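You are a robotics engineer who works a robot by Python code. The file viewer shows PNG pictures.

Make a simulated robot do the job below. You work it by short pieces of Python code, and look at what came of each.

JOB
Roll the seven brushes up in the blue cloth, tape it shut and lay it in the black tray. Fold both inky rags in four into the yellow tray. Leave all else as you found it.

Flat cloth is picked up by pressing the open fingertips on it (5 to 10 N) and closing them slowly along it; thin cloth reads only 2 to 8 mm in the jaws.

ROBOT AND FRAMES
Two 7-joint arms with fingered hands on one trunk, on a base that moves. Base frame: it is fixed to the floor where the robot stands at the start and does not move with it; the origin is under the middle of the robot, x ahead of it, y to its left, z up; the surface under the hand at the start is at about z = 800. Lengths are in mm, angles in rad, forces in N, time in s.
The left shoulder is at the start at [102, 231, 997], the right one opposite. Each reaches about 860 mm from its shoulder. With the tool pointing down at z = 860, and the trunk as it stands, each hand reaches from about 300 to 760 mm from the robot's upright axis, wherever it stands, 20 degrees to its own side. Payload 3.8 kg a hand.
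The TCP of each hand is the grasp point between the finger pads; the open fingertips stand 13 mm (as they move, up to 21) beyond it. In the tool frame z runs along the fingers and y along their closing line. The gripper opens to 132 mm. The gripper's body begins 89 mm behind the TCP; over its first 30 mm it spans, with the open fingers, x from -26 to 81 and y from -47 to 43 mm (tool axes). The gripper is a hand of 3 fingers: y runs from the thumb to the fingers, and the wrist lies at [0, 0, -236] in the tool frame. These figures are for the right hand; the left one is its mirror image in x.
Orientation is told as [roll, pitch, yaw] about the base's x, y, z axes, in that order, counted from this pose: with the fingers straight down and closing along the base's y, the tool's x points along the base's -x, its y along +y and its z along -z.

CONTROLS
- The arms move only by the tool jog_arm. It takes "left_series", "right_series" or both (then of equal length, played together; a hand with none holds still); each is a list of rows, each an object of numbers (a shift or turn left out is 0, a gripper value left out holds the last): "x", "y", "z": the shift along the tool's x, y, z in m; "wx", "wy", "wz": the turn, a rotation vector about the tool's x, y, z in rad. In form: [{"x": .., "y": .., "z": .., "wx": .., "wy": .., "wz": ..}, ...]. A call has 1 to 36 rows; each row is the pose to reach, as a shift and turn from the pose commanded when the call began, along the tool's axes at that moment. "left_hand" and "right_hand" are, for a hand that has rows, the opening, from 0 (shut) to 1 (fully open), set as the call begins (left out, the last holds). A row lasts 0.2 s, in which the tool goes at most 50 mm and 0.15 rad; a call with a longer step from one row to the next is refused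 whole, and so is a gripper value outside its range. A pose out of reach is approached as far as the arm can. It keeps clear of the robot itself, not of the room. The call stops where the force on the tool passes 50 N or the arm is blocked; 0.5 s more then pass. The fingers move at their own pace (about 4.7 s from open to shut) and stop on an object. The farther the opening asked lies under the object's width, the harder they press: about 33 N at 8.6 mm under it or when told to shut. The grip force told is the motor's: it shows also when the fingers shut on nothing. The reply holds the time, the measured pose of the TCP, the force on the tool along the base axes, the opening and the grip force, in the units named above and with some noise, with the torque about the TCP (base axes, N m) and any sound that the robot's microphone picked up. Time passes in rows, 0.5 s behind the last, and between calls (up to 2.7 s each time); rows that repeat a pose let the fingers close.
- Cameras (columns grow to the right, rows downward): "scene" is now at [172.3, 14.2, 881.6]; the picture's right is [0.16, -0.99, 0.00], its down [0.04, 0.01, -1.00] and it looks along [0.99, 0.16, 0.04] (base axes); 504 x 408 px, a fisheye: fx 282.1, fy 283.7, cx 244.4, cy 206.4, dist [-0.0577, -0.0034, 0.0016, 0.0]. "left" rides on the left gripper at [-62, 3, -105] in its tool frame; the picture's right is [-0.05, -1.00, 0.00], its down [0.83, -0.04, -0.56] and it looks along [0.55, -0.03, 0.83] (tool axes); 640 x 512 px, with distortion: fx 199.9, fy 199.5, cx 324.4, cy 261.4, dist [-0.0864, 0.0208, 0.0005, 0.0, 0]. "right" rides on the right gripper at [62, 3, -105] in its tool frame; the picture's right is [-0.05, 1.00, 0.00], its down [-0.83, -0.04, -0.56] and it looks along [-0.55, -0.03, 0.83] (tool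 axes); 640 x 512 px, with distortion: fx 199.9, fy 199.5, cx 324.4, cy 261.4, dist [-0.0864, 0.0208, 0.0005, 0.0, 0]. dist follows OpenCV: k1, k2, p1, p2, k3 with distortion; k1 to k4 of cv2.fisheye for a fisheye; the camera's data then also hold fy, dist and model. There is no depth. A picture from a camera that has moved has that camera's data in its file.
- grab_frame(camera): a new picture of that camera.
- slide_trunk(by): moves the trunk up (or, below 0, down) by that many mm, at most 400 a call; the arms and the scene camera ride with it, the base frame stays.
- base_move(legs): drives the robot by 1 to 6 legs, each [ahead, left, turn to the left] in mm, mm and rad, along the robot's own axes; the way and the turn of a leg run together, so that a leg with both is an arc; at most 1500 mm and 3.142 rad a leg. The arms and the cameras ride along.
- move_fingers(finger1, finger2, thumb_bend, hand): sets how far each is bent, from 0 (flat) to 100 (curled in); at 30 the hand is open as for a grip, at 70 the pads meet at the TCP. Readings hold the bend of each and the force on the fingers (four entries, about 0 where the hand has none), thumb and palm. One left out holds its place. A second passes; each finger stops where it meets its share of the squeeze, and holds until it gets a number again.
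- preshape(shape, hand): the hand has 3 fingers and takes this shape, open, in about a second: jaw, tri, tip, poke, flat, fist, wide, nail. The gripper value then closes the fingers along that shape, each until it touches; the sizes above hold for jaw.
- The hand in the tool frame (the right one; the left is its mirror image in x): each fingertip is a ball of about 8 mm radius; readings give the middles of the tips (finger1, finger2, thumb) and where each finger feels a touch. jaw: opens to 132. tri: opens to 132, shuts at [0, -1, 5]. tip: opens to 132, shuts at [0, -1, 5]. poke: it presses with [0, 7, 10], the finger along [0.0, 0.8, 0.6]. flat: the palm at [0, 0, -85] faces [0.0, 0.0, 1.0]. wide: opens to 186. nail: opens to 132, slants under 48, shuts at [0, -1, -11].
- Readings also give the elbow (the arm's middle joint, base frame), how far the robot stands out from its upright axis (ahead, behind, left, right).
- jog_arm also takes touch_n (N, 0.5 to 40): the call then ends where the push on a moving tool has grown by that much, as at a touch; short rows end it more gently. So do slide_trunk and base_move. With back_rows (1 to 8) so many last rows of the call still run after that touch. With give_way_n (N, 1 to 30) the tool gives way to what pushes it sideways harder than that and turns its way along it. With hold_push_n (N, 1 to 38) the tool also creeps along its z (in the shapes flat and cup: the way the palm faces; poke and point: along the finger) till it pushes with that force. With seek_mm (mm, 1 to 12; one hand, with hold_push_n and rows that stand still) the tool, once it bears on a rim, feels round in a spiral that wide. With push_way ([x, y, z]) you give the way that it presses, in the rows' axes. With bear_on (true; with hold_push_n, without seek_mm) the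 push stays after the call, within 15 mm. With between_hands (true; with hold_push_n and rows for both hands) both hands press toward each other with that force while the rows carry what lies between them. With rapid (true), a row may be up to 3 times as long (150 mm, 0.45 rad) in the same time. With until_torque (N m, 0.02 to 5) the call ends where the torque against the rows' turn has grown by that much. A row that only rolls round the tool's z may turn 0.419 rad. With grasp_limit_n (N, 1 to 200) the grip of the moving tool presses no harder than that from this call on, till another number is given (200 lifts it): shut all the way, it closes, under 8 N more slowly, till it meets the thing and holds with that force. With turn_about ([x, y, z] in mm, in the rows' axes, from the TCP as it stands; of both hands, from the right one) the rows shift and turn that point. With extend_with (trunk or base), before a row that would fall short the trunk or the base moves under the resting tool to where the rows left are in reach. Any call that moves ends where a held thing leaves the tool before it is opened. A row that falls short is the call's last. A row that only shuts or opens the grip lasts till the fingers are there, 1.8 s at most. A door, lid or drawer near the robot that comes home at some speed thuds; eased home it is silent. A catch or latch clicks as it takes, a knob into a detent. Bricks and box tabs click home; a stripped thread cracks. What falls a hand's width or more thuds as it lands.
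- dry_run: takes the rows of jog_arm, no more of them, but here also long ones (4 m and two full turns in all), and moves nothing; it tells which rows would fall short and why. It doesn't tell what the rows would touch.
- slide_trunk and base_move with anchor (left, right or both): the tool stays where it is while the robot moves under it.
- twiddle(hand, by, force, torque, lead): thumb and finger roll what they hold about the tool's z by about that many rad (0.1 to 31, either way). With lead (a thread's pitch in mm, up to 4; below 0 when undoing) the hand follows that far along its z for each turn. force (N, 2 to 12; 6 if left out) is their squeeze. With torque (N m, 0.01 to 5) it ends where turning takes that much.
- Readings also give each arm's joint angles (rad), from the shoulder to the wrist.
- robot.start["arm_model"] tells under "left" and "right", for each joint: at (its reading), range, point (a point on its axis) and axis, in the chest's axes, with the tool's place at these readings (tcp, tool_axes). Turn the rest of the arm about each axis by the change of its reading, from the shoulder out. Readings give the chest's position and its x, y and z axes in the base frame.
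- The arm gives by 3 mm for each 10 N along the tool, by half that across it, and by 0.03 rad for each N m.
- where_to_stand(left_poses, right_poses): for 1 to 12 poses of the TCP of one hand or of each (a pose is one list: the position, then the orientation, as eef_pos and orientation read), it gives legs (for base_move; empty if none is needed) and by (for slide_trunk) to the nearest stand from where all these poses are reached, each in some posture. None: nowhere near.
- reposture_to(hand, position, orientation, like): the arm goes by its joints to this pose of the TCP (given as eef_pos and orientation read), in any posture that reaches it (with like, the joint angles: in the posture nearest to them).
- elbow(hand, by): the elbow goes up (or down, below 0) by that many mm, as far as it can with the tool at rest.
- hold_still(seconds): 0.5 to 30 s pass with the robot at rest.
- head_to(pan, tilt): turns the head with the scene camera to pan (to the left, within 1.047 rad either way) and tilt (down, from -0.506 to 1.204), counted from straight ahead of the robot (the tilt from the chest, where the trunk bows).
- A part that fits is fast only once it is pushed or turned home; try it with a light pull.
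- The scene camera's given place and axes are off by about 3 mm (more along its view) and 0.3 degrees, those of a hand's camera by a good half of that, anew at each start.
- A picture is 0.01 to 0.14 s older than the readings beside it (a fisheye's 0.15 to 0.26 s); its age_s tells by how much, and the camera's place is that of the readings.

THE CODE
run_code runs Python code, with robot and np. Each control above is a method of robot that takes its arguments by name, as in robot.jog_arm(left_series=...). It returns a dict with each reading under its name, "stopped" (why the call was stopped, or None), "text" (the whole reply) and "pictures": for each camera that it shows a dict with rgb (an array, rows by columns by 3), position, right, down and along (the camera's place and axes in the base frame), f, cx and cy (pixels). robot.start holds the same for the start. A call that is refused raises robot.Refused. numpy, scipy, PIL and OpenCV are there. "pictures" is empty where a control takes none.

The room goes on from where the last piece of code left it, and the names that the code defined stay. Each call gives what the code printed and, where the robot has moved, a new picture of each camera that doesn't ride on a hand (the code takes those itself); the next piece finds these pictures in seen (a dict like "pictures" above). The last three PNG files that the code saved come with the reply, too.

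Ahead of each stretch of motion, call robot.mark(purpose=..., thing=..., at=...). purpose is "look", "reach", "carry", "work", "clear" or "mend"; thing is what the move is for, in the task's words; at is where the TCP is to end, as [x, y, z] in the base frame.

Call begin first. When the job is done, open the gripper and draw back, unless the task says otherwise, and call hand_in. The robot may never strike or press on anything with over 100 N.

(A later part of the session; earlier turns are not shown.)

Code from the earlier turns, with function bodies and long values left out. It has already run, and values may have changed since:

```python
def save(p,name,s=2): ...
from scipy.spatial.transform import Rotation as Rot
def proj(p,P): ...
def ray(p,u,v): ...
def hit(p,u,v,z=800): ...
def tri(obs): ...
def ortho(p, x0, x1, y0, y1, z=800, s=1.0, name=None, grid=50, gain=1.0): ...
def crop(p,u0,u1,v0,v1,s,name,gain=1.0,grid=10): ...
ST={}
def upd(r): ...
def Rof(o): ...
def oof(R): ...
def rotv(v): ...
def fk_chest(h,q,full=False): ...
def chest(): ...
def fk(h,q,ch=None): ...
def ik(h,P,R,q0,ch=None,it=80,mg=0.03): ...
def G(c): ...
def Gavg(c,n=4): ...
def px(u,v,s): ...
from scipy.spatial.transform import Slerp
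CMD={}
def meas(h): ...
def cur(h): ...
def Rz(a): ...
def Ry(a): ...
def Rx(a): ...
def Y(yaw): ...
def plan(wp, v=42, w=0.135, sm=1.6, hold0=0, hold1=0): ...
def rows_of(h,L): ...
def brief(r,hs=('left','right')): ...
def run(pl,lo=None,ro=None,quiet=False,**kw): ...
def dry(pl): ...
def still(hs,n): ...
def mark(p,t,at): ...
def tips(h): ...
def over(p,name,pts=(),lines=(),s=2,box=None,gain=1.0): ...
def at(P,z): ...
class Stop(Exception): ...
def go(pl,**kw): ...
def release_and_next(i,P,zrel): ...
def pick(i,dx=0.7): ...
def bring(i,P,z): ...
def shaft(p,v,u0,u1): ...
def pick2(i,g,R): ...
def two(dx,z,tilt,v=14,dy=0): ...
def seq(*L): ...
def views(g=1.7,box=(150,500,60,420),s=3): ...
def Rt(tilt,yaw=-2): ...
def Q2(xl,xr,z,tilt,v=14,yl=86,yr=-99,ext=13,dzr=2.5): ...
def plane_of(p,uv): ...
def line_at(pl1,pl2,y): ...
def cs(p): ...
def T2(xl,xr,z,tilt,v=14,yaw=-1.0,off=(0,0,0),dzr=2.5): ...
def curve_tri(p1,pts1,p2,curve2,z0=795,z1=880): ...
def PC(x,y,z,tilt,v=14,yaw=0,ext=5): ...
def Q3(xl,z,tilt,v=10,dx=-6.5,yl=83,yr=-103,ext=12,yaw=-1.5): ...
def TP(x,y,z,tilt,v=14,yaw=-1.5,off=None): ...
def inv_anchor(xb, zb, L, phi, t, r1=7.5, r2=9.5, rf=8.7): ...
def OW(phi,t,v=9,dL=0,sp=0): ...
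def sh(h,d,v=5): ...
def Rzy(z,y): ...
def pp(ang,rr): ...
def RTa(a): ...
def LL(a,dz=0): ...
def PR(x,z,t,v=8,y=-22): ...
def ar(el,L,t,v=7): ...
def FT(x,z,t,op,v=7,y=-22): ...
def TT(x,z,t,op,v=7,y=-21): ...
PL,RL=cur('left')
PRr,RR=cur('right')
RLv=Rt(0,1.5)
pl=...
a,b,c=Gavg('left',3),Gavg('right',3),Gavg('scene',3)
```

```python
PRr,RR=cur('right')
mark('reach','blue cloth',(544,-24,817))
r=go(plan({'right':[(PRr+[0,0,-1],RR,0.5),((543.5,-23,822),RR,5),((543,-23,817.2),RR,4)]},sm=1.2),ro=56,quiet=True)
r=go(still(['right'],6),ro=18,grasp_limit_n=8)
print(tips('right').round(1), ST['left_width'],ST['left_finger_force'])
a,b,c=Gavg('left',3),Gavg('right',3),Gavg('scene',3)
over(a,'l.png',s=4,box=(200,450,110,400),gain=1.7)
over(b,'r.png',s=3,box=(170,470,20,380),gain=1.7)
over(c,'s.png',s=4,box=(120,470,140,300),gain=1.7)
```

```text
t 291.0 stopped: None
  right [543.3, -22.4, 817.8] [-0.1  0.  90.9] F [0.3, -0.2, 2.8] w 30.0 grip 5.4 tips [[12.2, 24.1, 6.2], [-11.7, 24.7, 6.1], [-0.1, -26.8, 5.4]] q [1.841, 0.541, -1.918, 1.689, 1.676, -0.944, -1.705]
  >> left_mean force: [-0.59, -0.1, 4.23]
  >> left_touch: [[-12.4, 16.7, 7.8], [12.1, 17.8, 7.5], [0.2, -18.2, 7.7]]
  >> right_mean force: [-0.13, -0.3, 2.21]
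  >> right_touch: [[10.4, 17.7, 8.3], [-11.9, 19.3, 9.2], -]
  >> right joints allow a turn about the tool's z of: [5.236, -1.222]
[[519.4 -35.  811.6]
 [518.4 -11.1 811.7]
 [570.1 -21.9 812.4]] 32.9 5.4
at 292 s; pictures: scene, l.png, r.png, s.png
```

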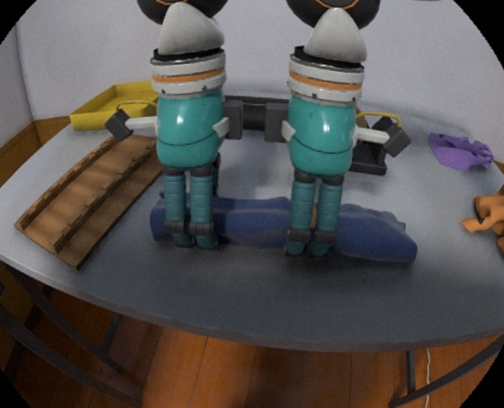

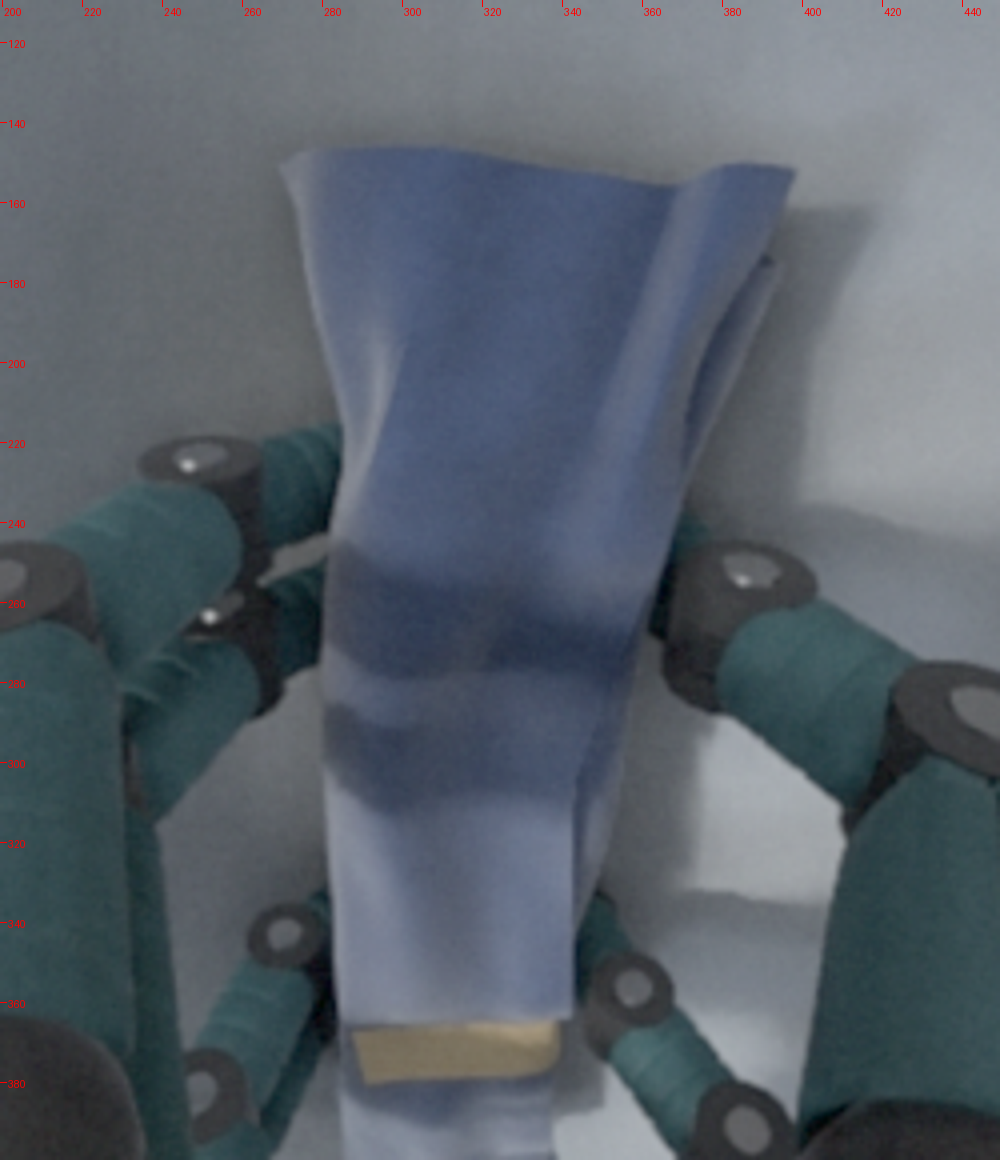

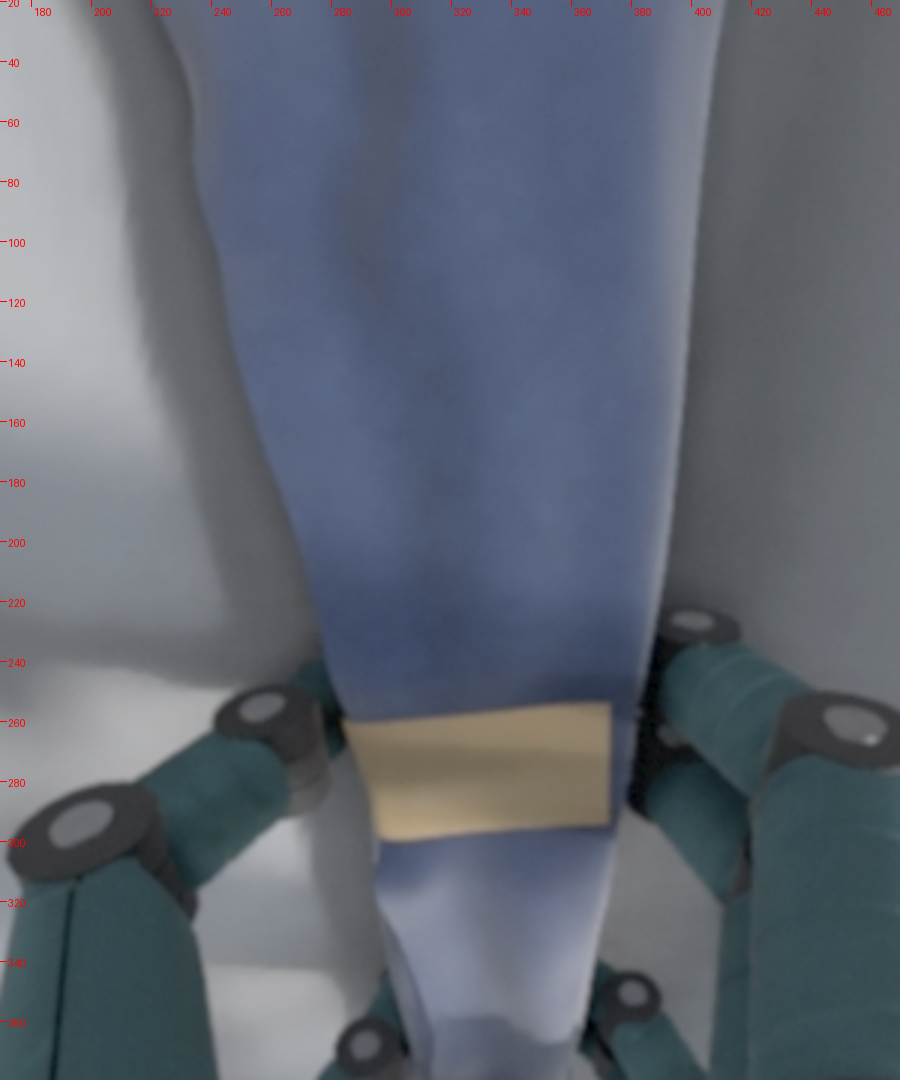

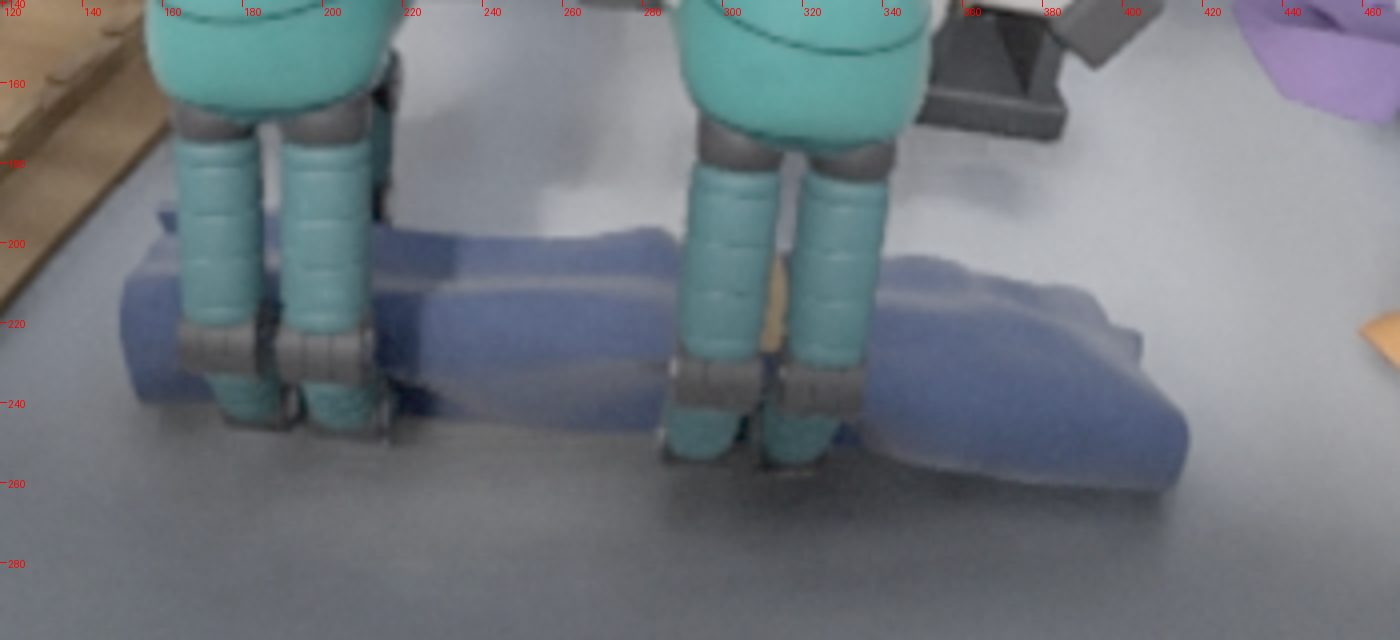

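```python
pl=plan({h:[sh(h,(0,0,8),4),sh(h,(0,0,26),7)] for h in('left','right')})
mark('carry','blue cloth',pl['right'][-1][0])
r=go(pl)
a,b,c=Gavg('left',3),Gavg('right',3),Gavg('scene',3)
over(a,'l.png',s=2,gain=1.7)
over(b,'r.png',s=2,gain=1.7)
over(c,'s.png',s=2.6,gain=1.7)
```

```text
t 293.8 stopped: None
  left [535.0, 82.6, 840.8] [-0.3  0.  91.4] F [-0.6, -0.2, -1.0] w 21.4 grip 3.2 tips [[-11.8, 16.0, 3.9], [11.7, 16.1, 3.7], [-0.2, -16.2, 2.9]] q [2.039, 0.648, -2.166, 1.862, -1.354, 0.742, 1.424]
  right [543.6, -22.5, 843.1] [-0.2  0.  90.9] F [-0.1, 0.1, -1.2] w 22.5 grip 7.7 tips [[11.7, 18.2, 4.6], [-12.3, 17.6, 5.5], [-0.6, -18.4, 3.1]] q [1.888, 0.569, -1.906, 1.723, 1.716, -0.965, -1.712]
  >> left joints allow a turn about the tool's z of: [4.363, -1.92]
  >> right joints allow a turn about the tool's z of: [5.411, -1.222]
at 295 s; pictures: scene, l.png, r.png, s.png
```

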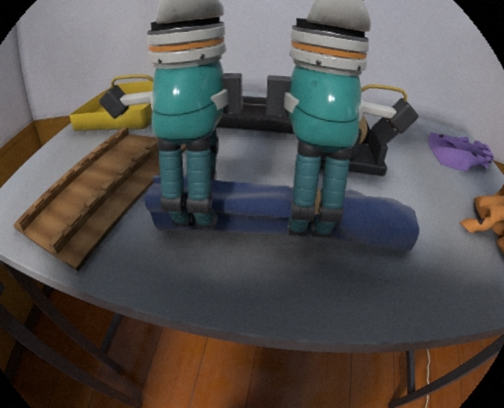

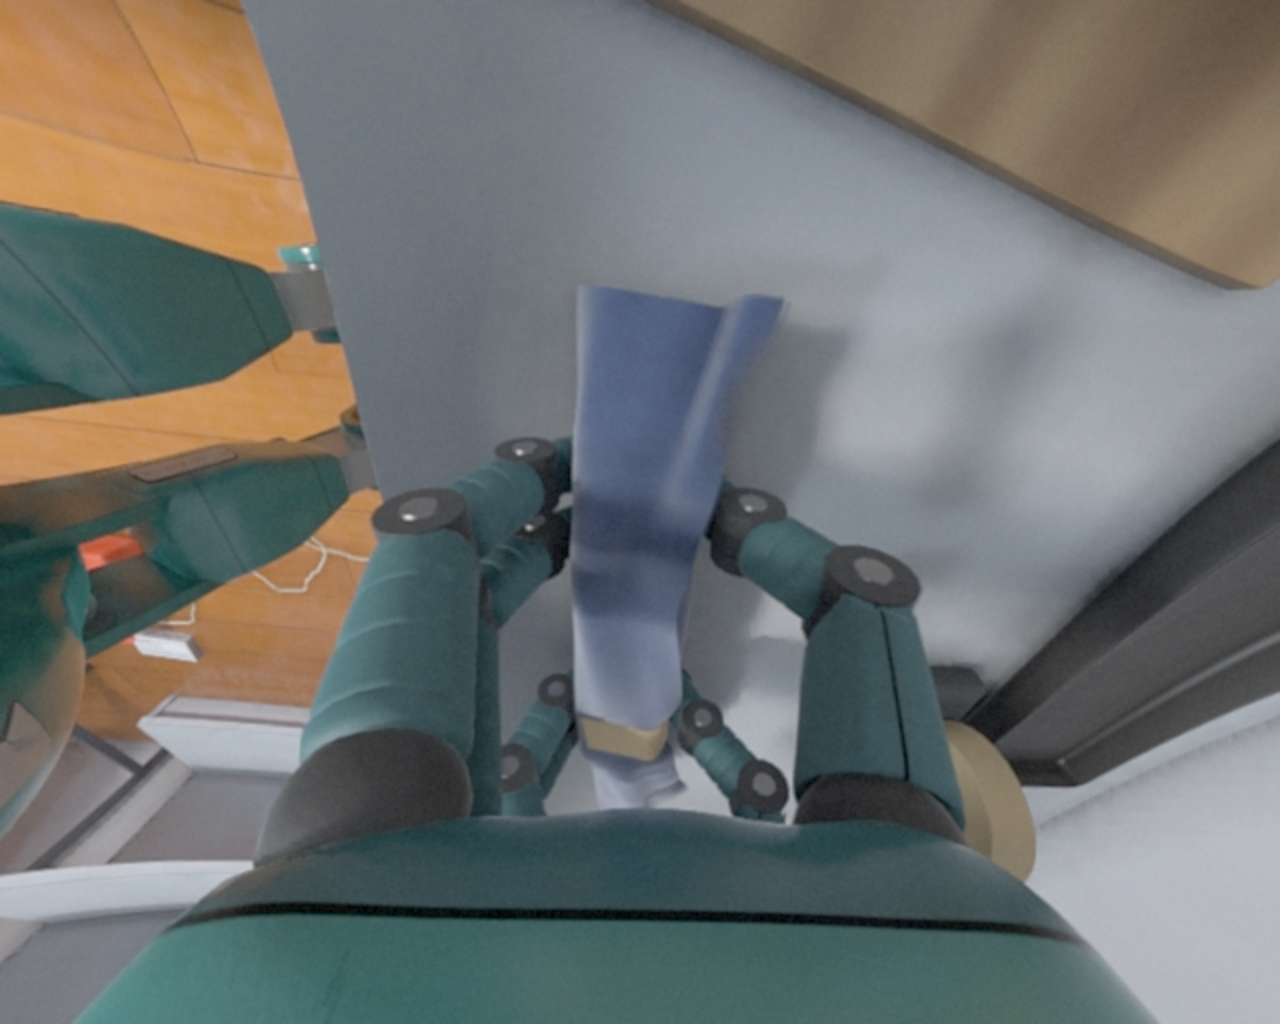

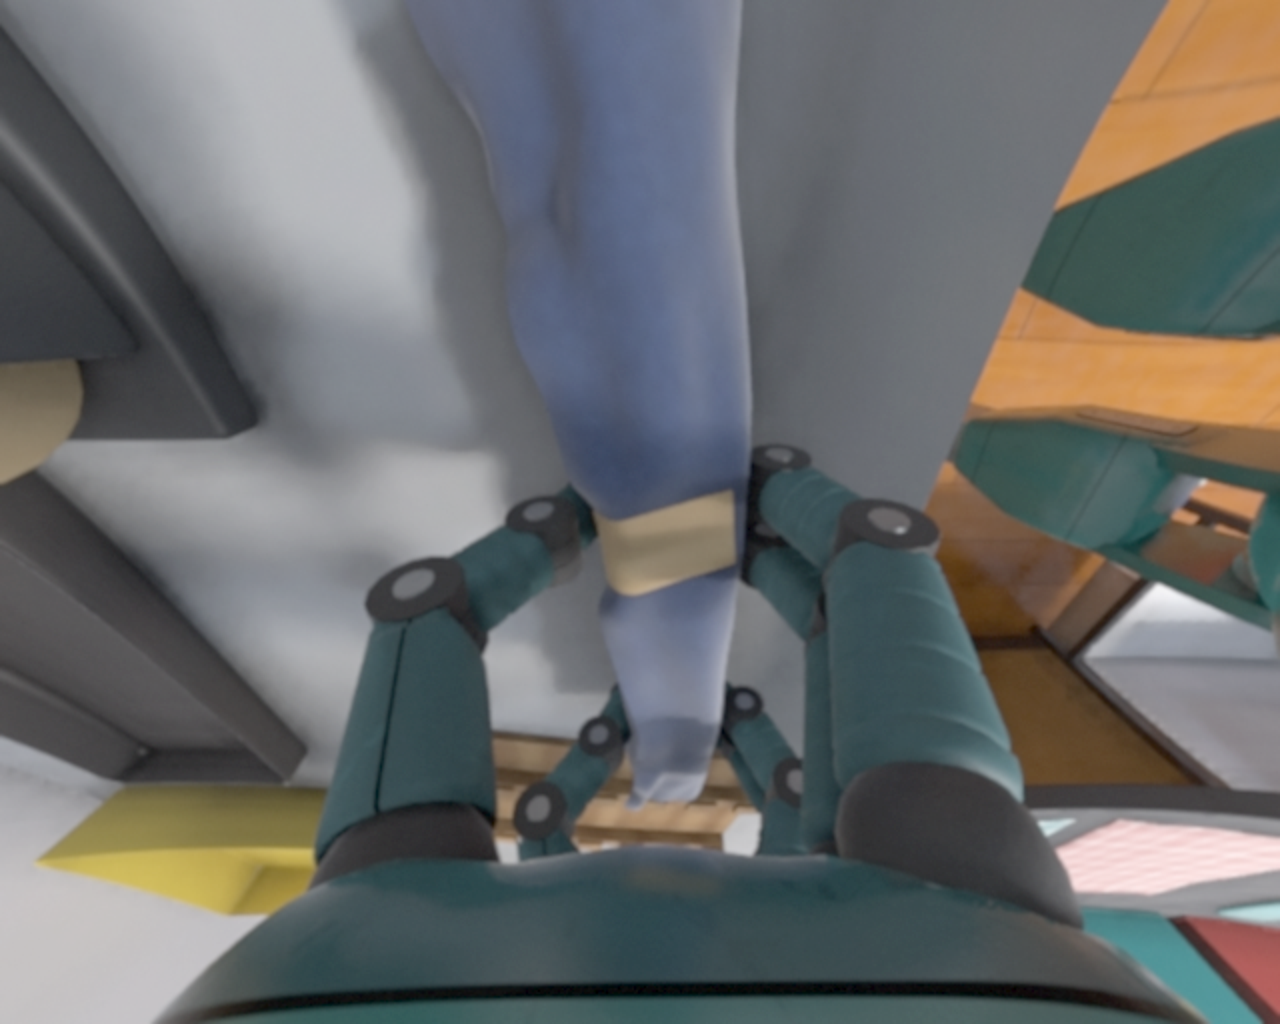

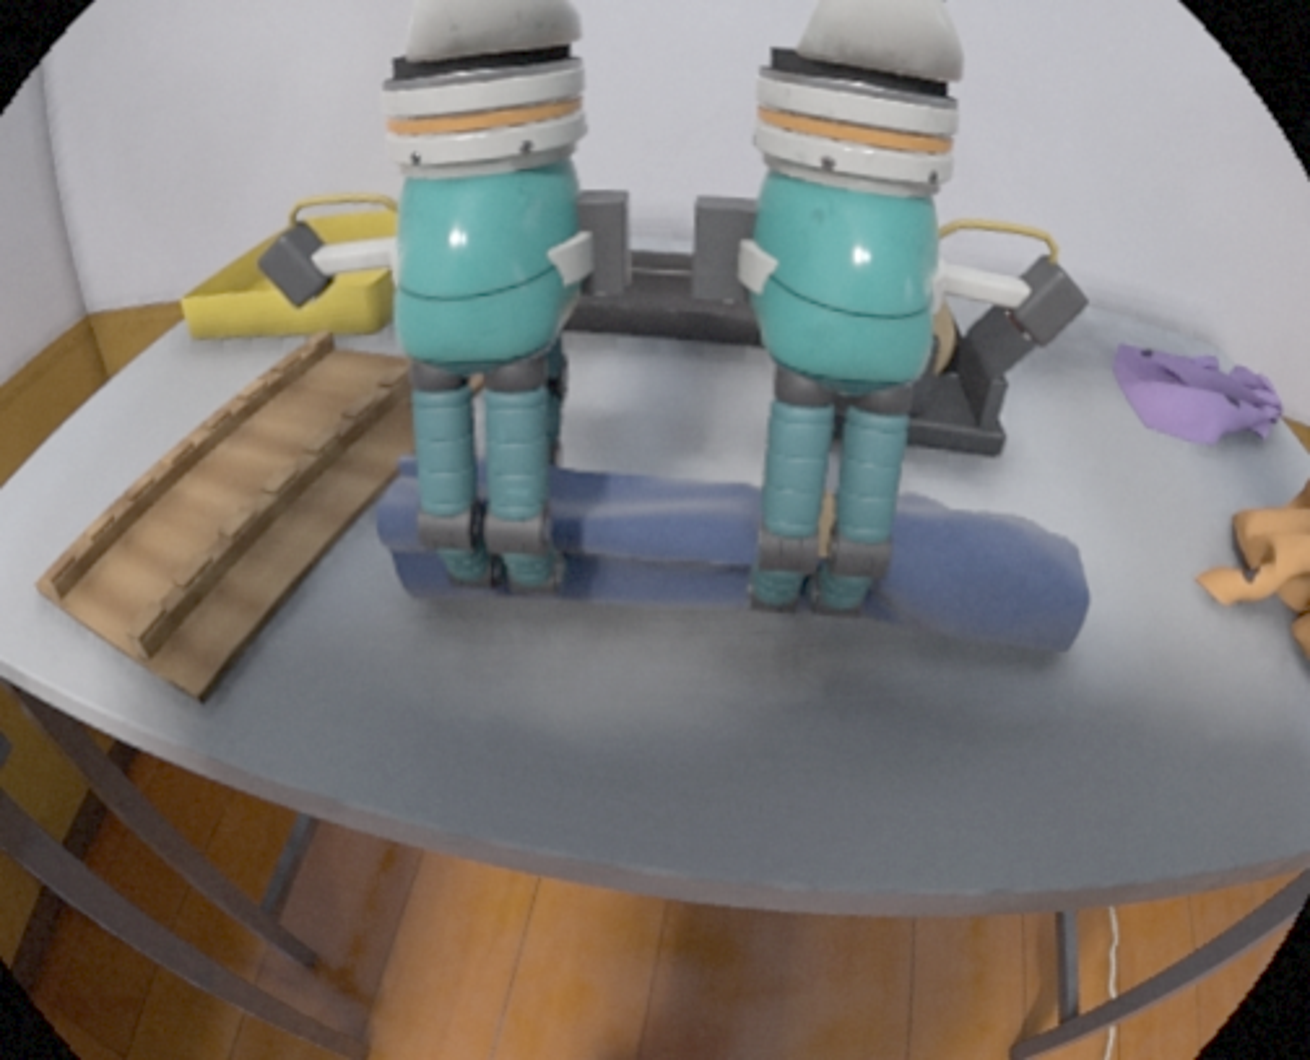

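```python
def hity(p,u,v,y): d=ray(p,u,v); return p['position']+d*(y-p['position'][1])/d[1]
for uv in [(38,285),(44,305),(42,330),(36,365),(20,395),(2,415)]: print(uv,hity(a,*uv,0).round(0))
print('right',[hity(b,*uv,0).round(0) for uv in [(624,280),(632,250)]])
print('legs',tri([(a,137,150),(b,479,228)]))
print(robot.start.get('stands out'),ST['stands out'])
ortho(cs(c),760,1020,-240,520,z=825,s=1.7,name='s.png',grid=50,gain=2.2)
ortho(b,760,980,-100,260,z=828,s=3,name='r.png',grid=20,gain=2.2)
ortho(a,760,980,-220,160,z=825,s=3,name='l.png',grid=20,gain=2.2)
```

```text
(38, 285) [251.   0. 803.]
(44, 305) [286.   0. 828.]
(42, 330) [314.   0. 853.]
(36, 365) [343.   0. 879.]
(20, 395) [356.   0. 895.]
(2, 415) [361.   0. 904.]
right [array([346.,   0., 854.]), array([293.,   0., 817.])]
legs (array([198.43955134, 102.25910161, 552.94643319]), array([3.6, 3.6]))
[620.0, 290.0, 510.0, 450.0] [470.0, 280.0, 350.0, 330.0]
at 295 s; pictures: s.png, r.png, l.png
```

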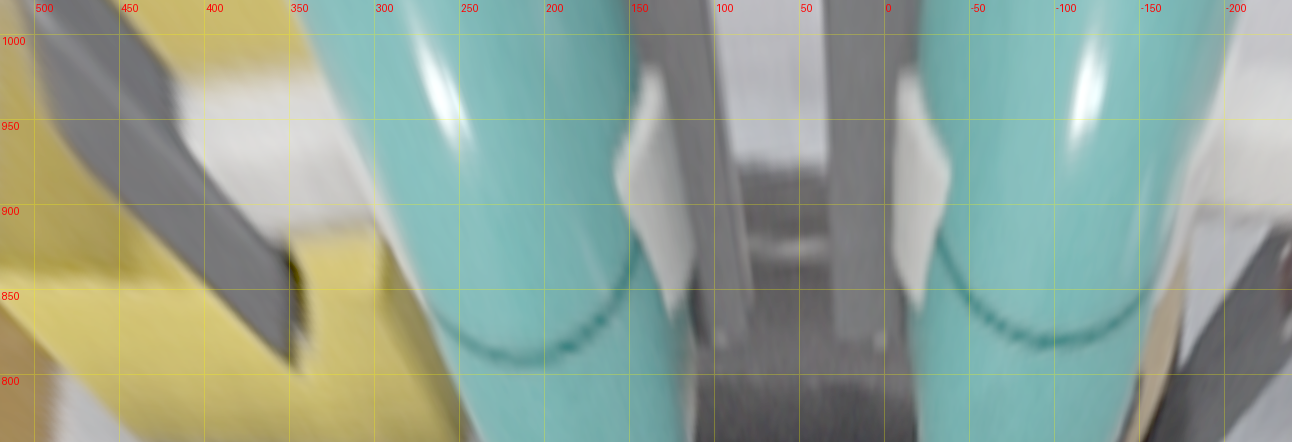

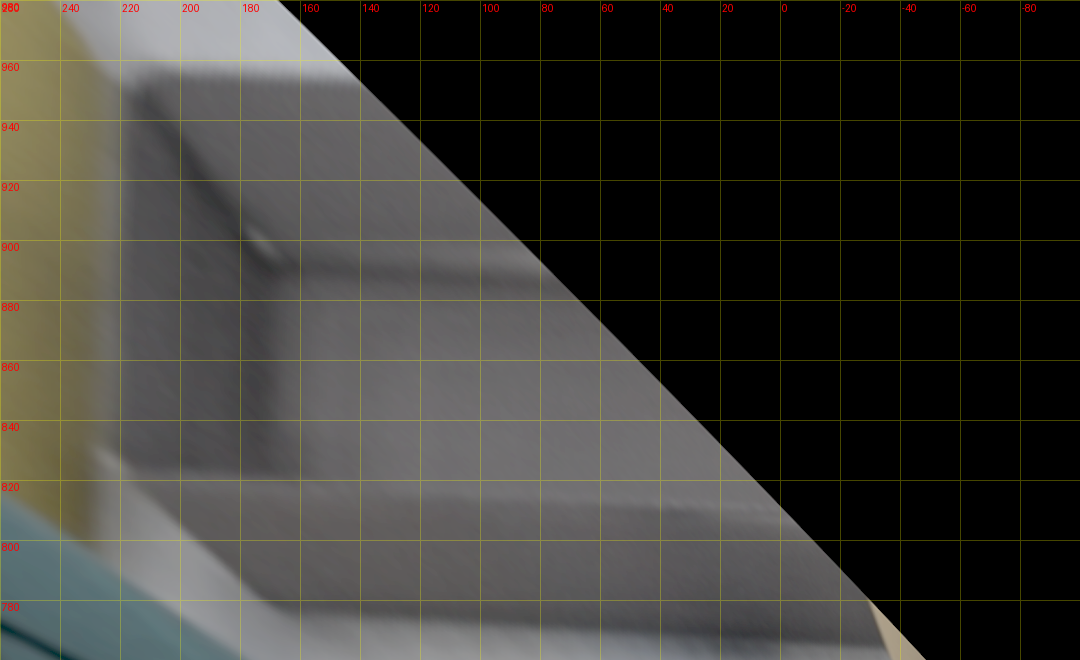

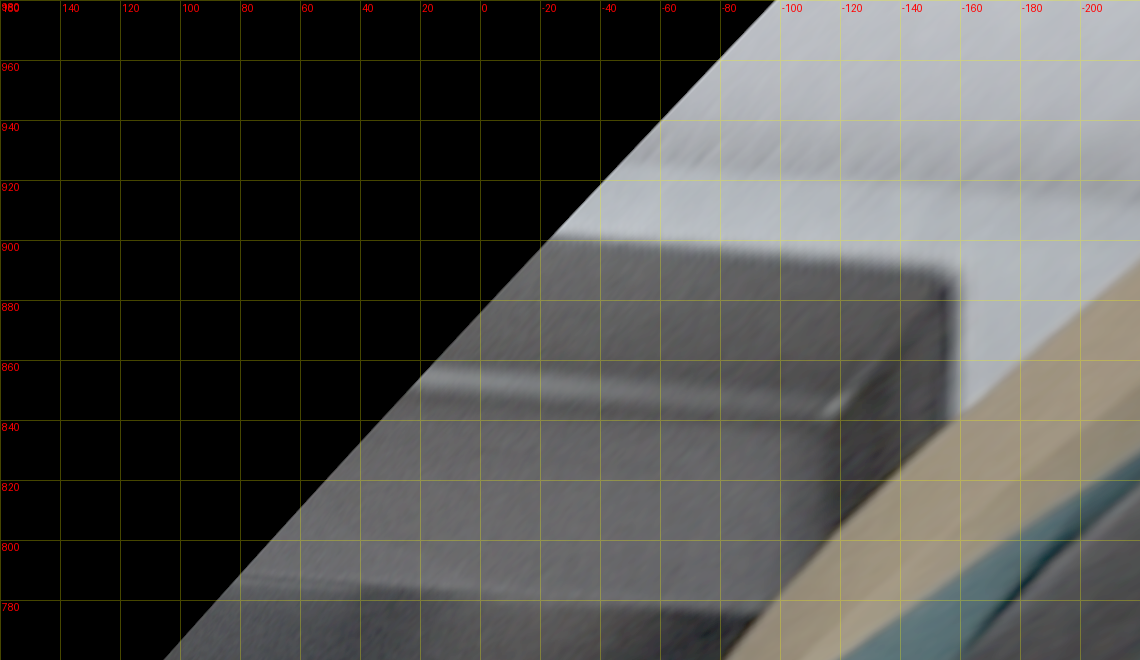

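```python
PL,RL=cur('left'); PRr,RR=cur('right'); mid=(PL+PRr)/2; dLR=PL-PRr
def BOTH(x,y,z,yaw,tilt,v):
    M=Rz(yaw)@Ry(tilt); m=np.array([x,y,z],float)
    return {'left':(m+M@(PL-mid),M@RL,v),'right':(m+M@(PRr-mid),M@RR,v)}
print(mid,dLR)
pl=plan(seq(BOTH(548,34,880,-1,0,14),BOTH(590,50,945,-4,-3,24),BOTH(640,58,966,-6,-6,22)))
dry(pl)
mark('carry','blue cloth',(863,5,830))
r=go(pl,lo=0,ro=0,grasp_limit_n=9)
print(robot.where_to_stand(left_poses=[[863,110,822]+list(oof(Rt(-8,-3)))],right_poses=[[863,5,824]+list(oof(Rt(-8,-3)))]))
a,b,c=Gavg('left',2),Gavg('right',2),Gavg('scene',2)
over(a,'l.png',s=2,gain=1.7)
over(b,'r.png',s=2,gain=1.7)
over(c,'s.png',s=2.6,gain=1.7)
```

```text
[538.75  29.5  841.85] [ -8.5 105.   -2.7]
dry 11 rows: every row is in reach
left fingertips at the last pose, as now bent (base frame): [[627.0, 124.0, 958.0], [624.0, 100.0, 958.0], [659.0, 110.0, 962.0]]
right fingertips at the last pose, as now bent (base frame): [[622.0, -5.0, 961.0], [624.0, 19.0, 961.0], [657.0, 4.0, 966.0]]
t 301.1 stopped: None
  left [641.5, 110.7, 964.5] [-6.1  0.2 85.8] F [-0.4, -0.5, -0.4] w 9.9 grip 9.1 tips [[-11.5, 13.3, 5.0], [12.2, 13.1, 4.8], [-0.1, -13.2, 3.6]] q [2.136, 0.81, -2.035, 1.625, -1.148, 0.991, 0.948]
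  right [639.2, 6.3, 967.4] [-6.1  0.1 85.2] F [-0.2, 0.3, -1.0] w 15.4 grip 8.7 tips [[13.0, 15.4, 5.7], [-12.3, 15.7, 4.6], [-0.5, -15.6, 3.8]] q [2.04, 0.536, -1.784, 1.401, 1.901, -1.185, -1.874]
  >> left_touch: [-, [11.6, 6.6, 7.1], [0.0, -5.0, 5.9]]
  >> right_touch: [-, [-12.1, 8.0, 5.1], -]
  >> left joints allow a turn about the tool's z of: [4.014, -2.443]
  >> right joints allow a turn about the tool's z of: [5.236, -1.047]
{'stopped': None, 'text': 'legs: [[150.0, 0.0, 0.0]]\nby: -100.0', 'legs': [[150.0, 0.0, 0.0]], 'by': -100.0, 'pictures': {}}
at 301 s; pictures: scene, l.png, r.png, s.png
```

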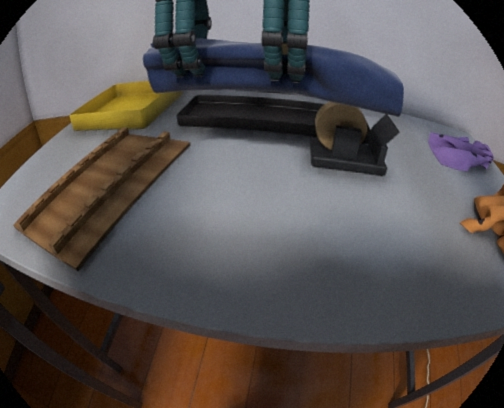

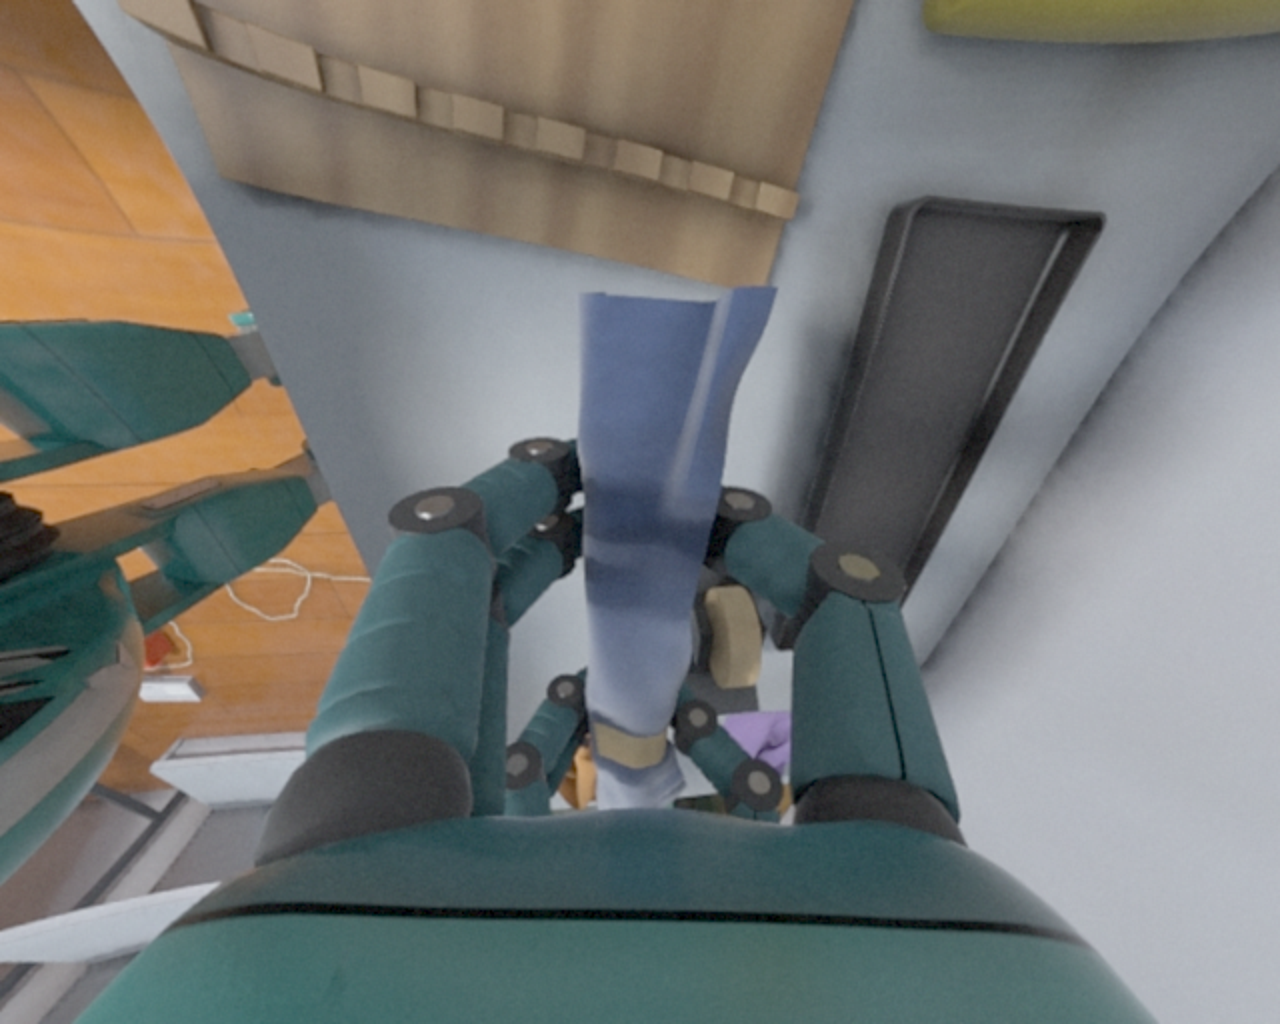

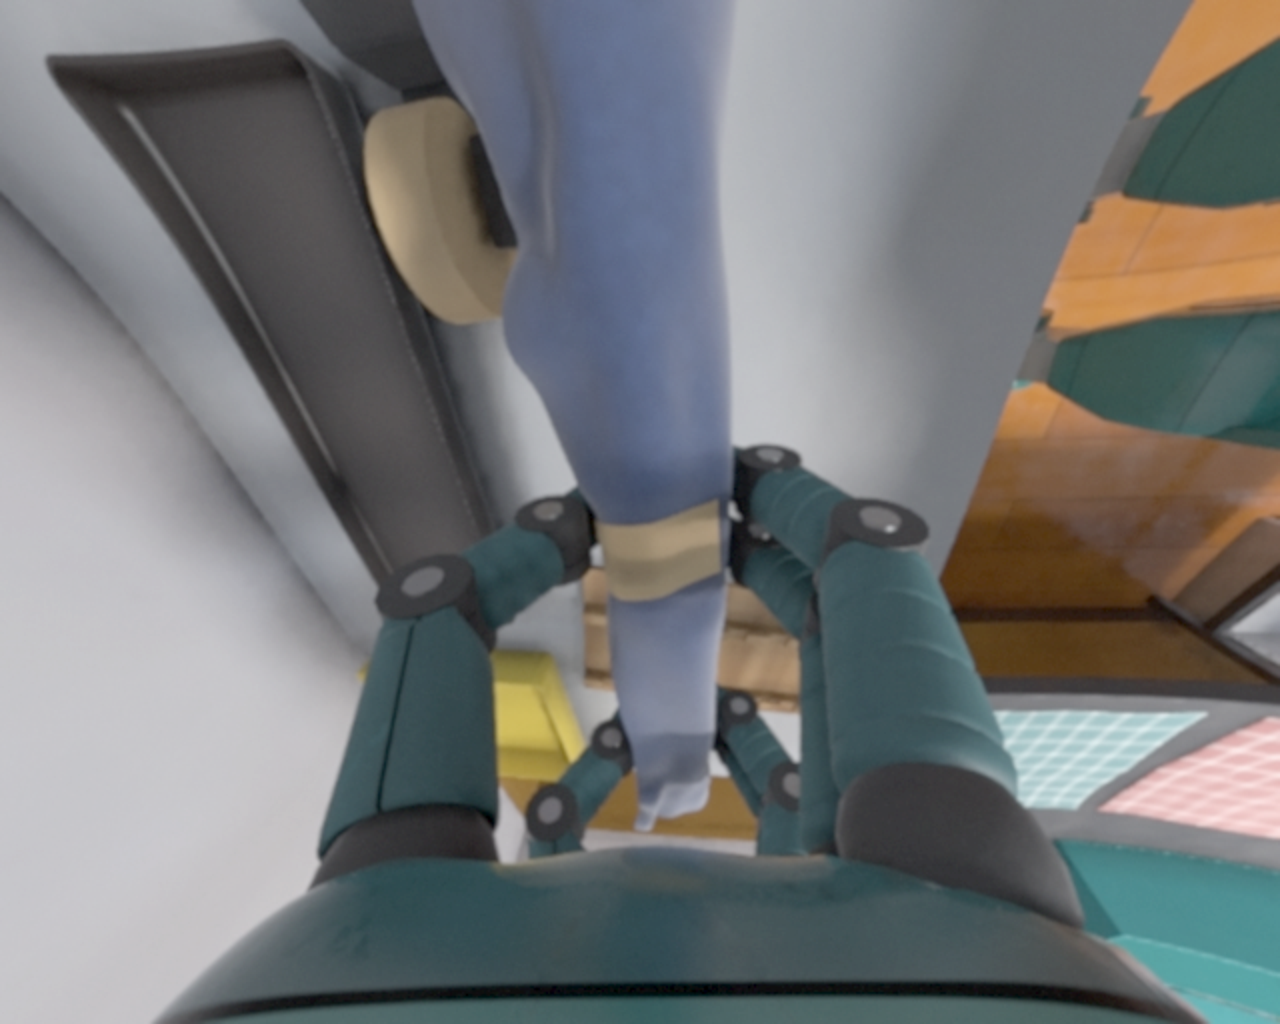

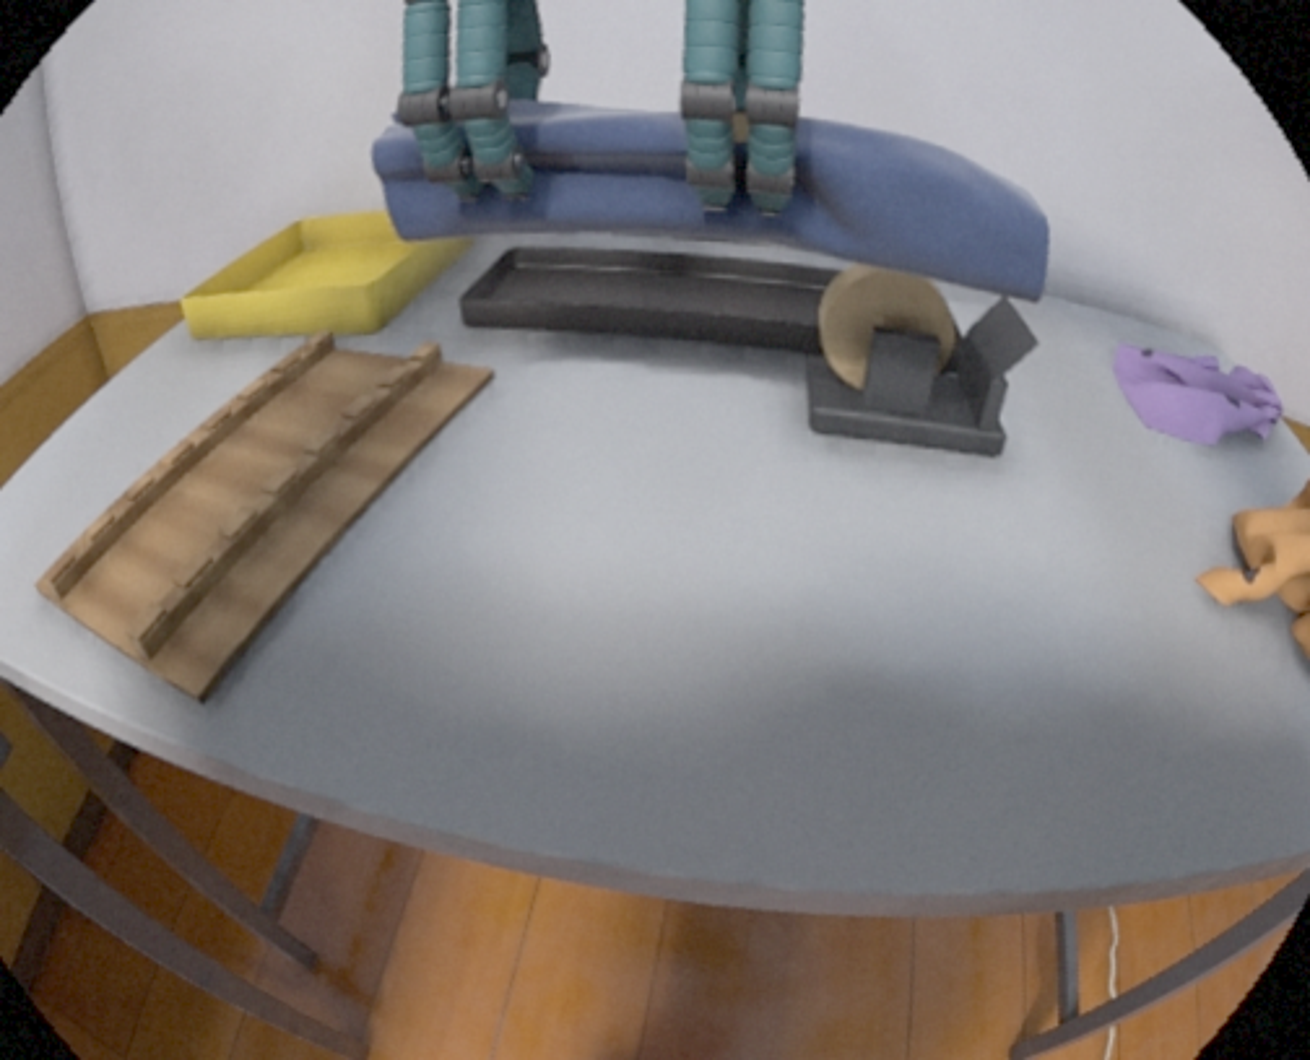

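```python
def hitx(p,u,v,x): d=ray(p,u,v); return p['position']+d*(x-p['position'][0])/d[0]
print('roll low',hitx(cs(c),398,114.5,632).round(),hitx(cs(c),156,92,645).round(),hitx(cs(c),285,92,635).round())
print('near-left rim',tri([(a,462.5,99),(cs(c),177.7,113.5)]),'far-left rim',tri([(a,551.5,106.5),(cs(c),197,96)]))
for z in(825,830): print(z,[hit(a,u,v,z).round() for u,v in[(462.5,99),(551.5,106.5)]],[hit(b,u,v,z+3).round() for u,v in[(145,20),(25,29)]])
print('floor',[hit(a,u,v,804).round() for u,v in[(459,107),(531,117)]],[hit(b,u,v,807).round() for u,v in[(153,37),(62,51)]])
```

```text
roll low [ 632. -142.  926.] [645. 163. 928.] [635.   1. 932.]
near-left rim (array([806.57439972, 201.12011042, 827.39736586]), array([2.1, 2.1])) far-left rim (array([926.77199929, 195.70115792, 821.51254396]), array([2.8, 2.8]))
825 [array([807., 203., 825.]), array([920., 198., 825.])] [array([ 797., -169.,  828.]), array([ 917., -176.,  828.])]
830 [array([804., 203., 830.]), array([914., 197., 830.])] [array([ 793., -167.,  833.]), array([ 910., -173.,  833.])]
floor [array([820., 198., 804.]), array([924., 190., 804.])] [array([ 812., -169.,  807.]), array([ 921., -172.,  807.])]
at 301 s; pictures: none, as the robot has not moved
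```

```python
mark('carry','blue cloth',(855,8,830))
r=upd(robot.base_move(legs=[[140,0,0]])); CMD.clear()
brief(r,['left','right']); print(ST['robot x, y, heading'],ST['chest position'])
a,b,c=Gavg('left',2),Gavg('right',2),Gavg('scene',2)
ortho(a,700,980,-100,260,z=826,s=3,name='l.png',grid=20,gain=1.9)
ortho(b,700,980,-220,140,z=829,s=3,name='r.png',grid=20,gain=1.9)
over(c,'s.png',s=2.6,gain=1.7)
```

```text
t 306.6 stopped: None
  left [780.8, 109.3, 965.1] [-6.2  0.2 85.7] F [-0.5, -0.5, -0.3] w 10.0 grip 8.8 tips [[-11.5, 13.3, 5.0], [12.2, 13.1, 4.8], [-0.1, -13.2, 3.6]] q [2.136, 0.81, -2.035, 1.627, -1.15, 0.991, 0.949]
  right [778.2, 5.0, 967.9] [-6.2  0.1 85. ] F [-0.3, 0.5, -1.1] w 15.3 grip 9.3 tips [[13.0, 15.4, 5.7], [-12.3, 15.7, 4.6], [-0.5, -15.6, 3.8]] q [2.04, 0.538, -1.784, 1.405, 1.901, -1.185, -1.871]
  >> left_touch: [-, [11.9, 5.8, 6.9], [-0.4, -5.2, 5.1]]
  >> right_touch: [-, [-12.1, 7.8, 5.9], -]
[268.5, 0.1, -0.0] [260.2, 0.2, 1175.9]
at 307 s; pictures: scene, l.png, r.png, s.png
```

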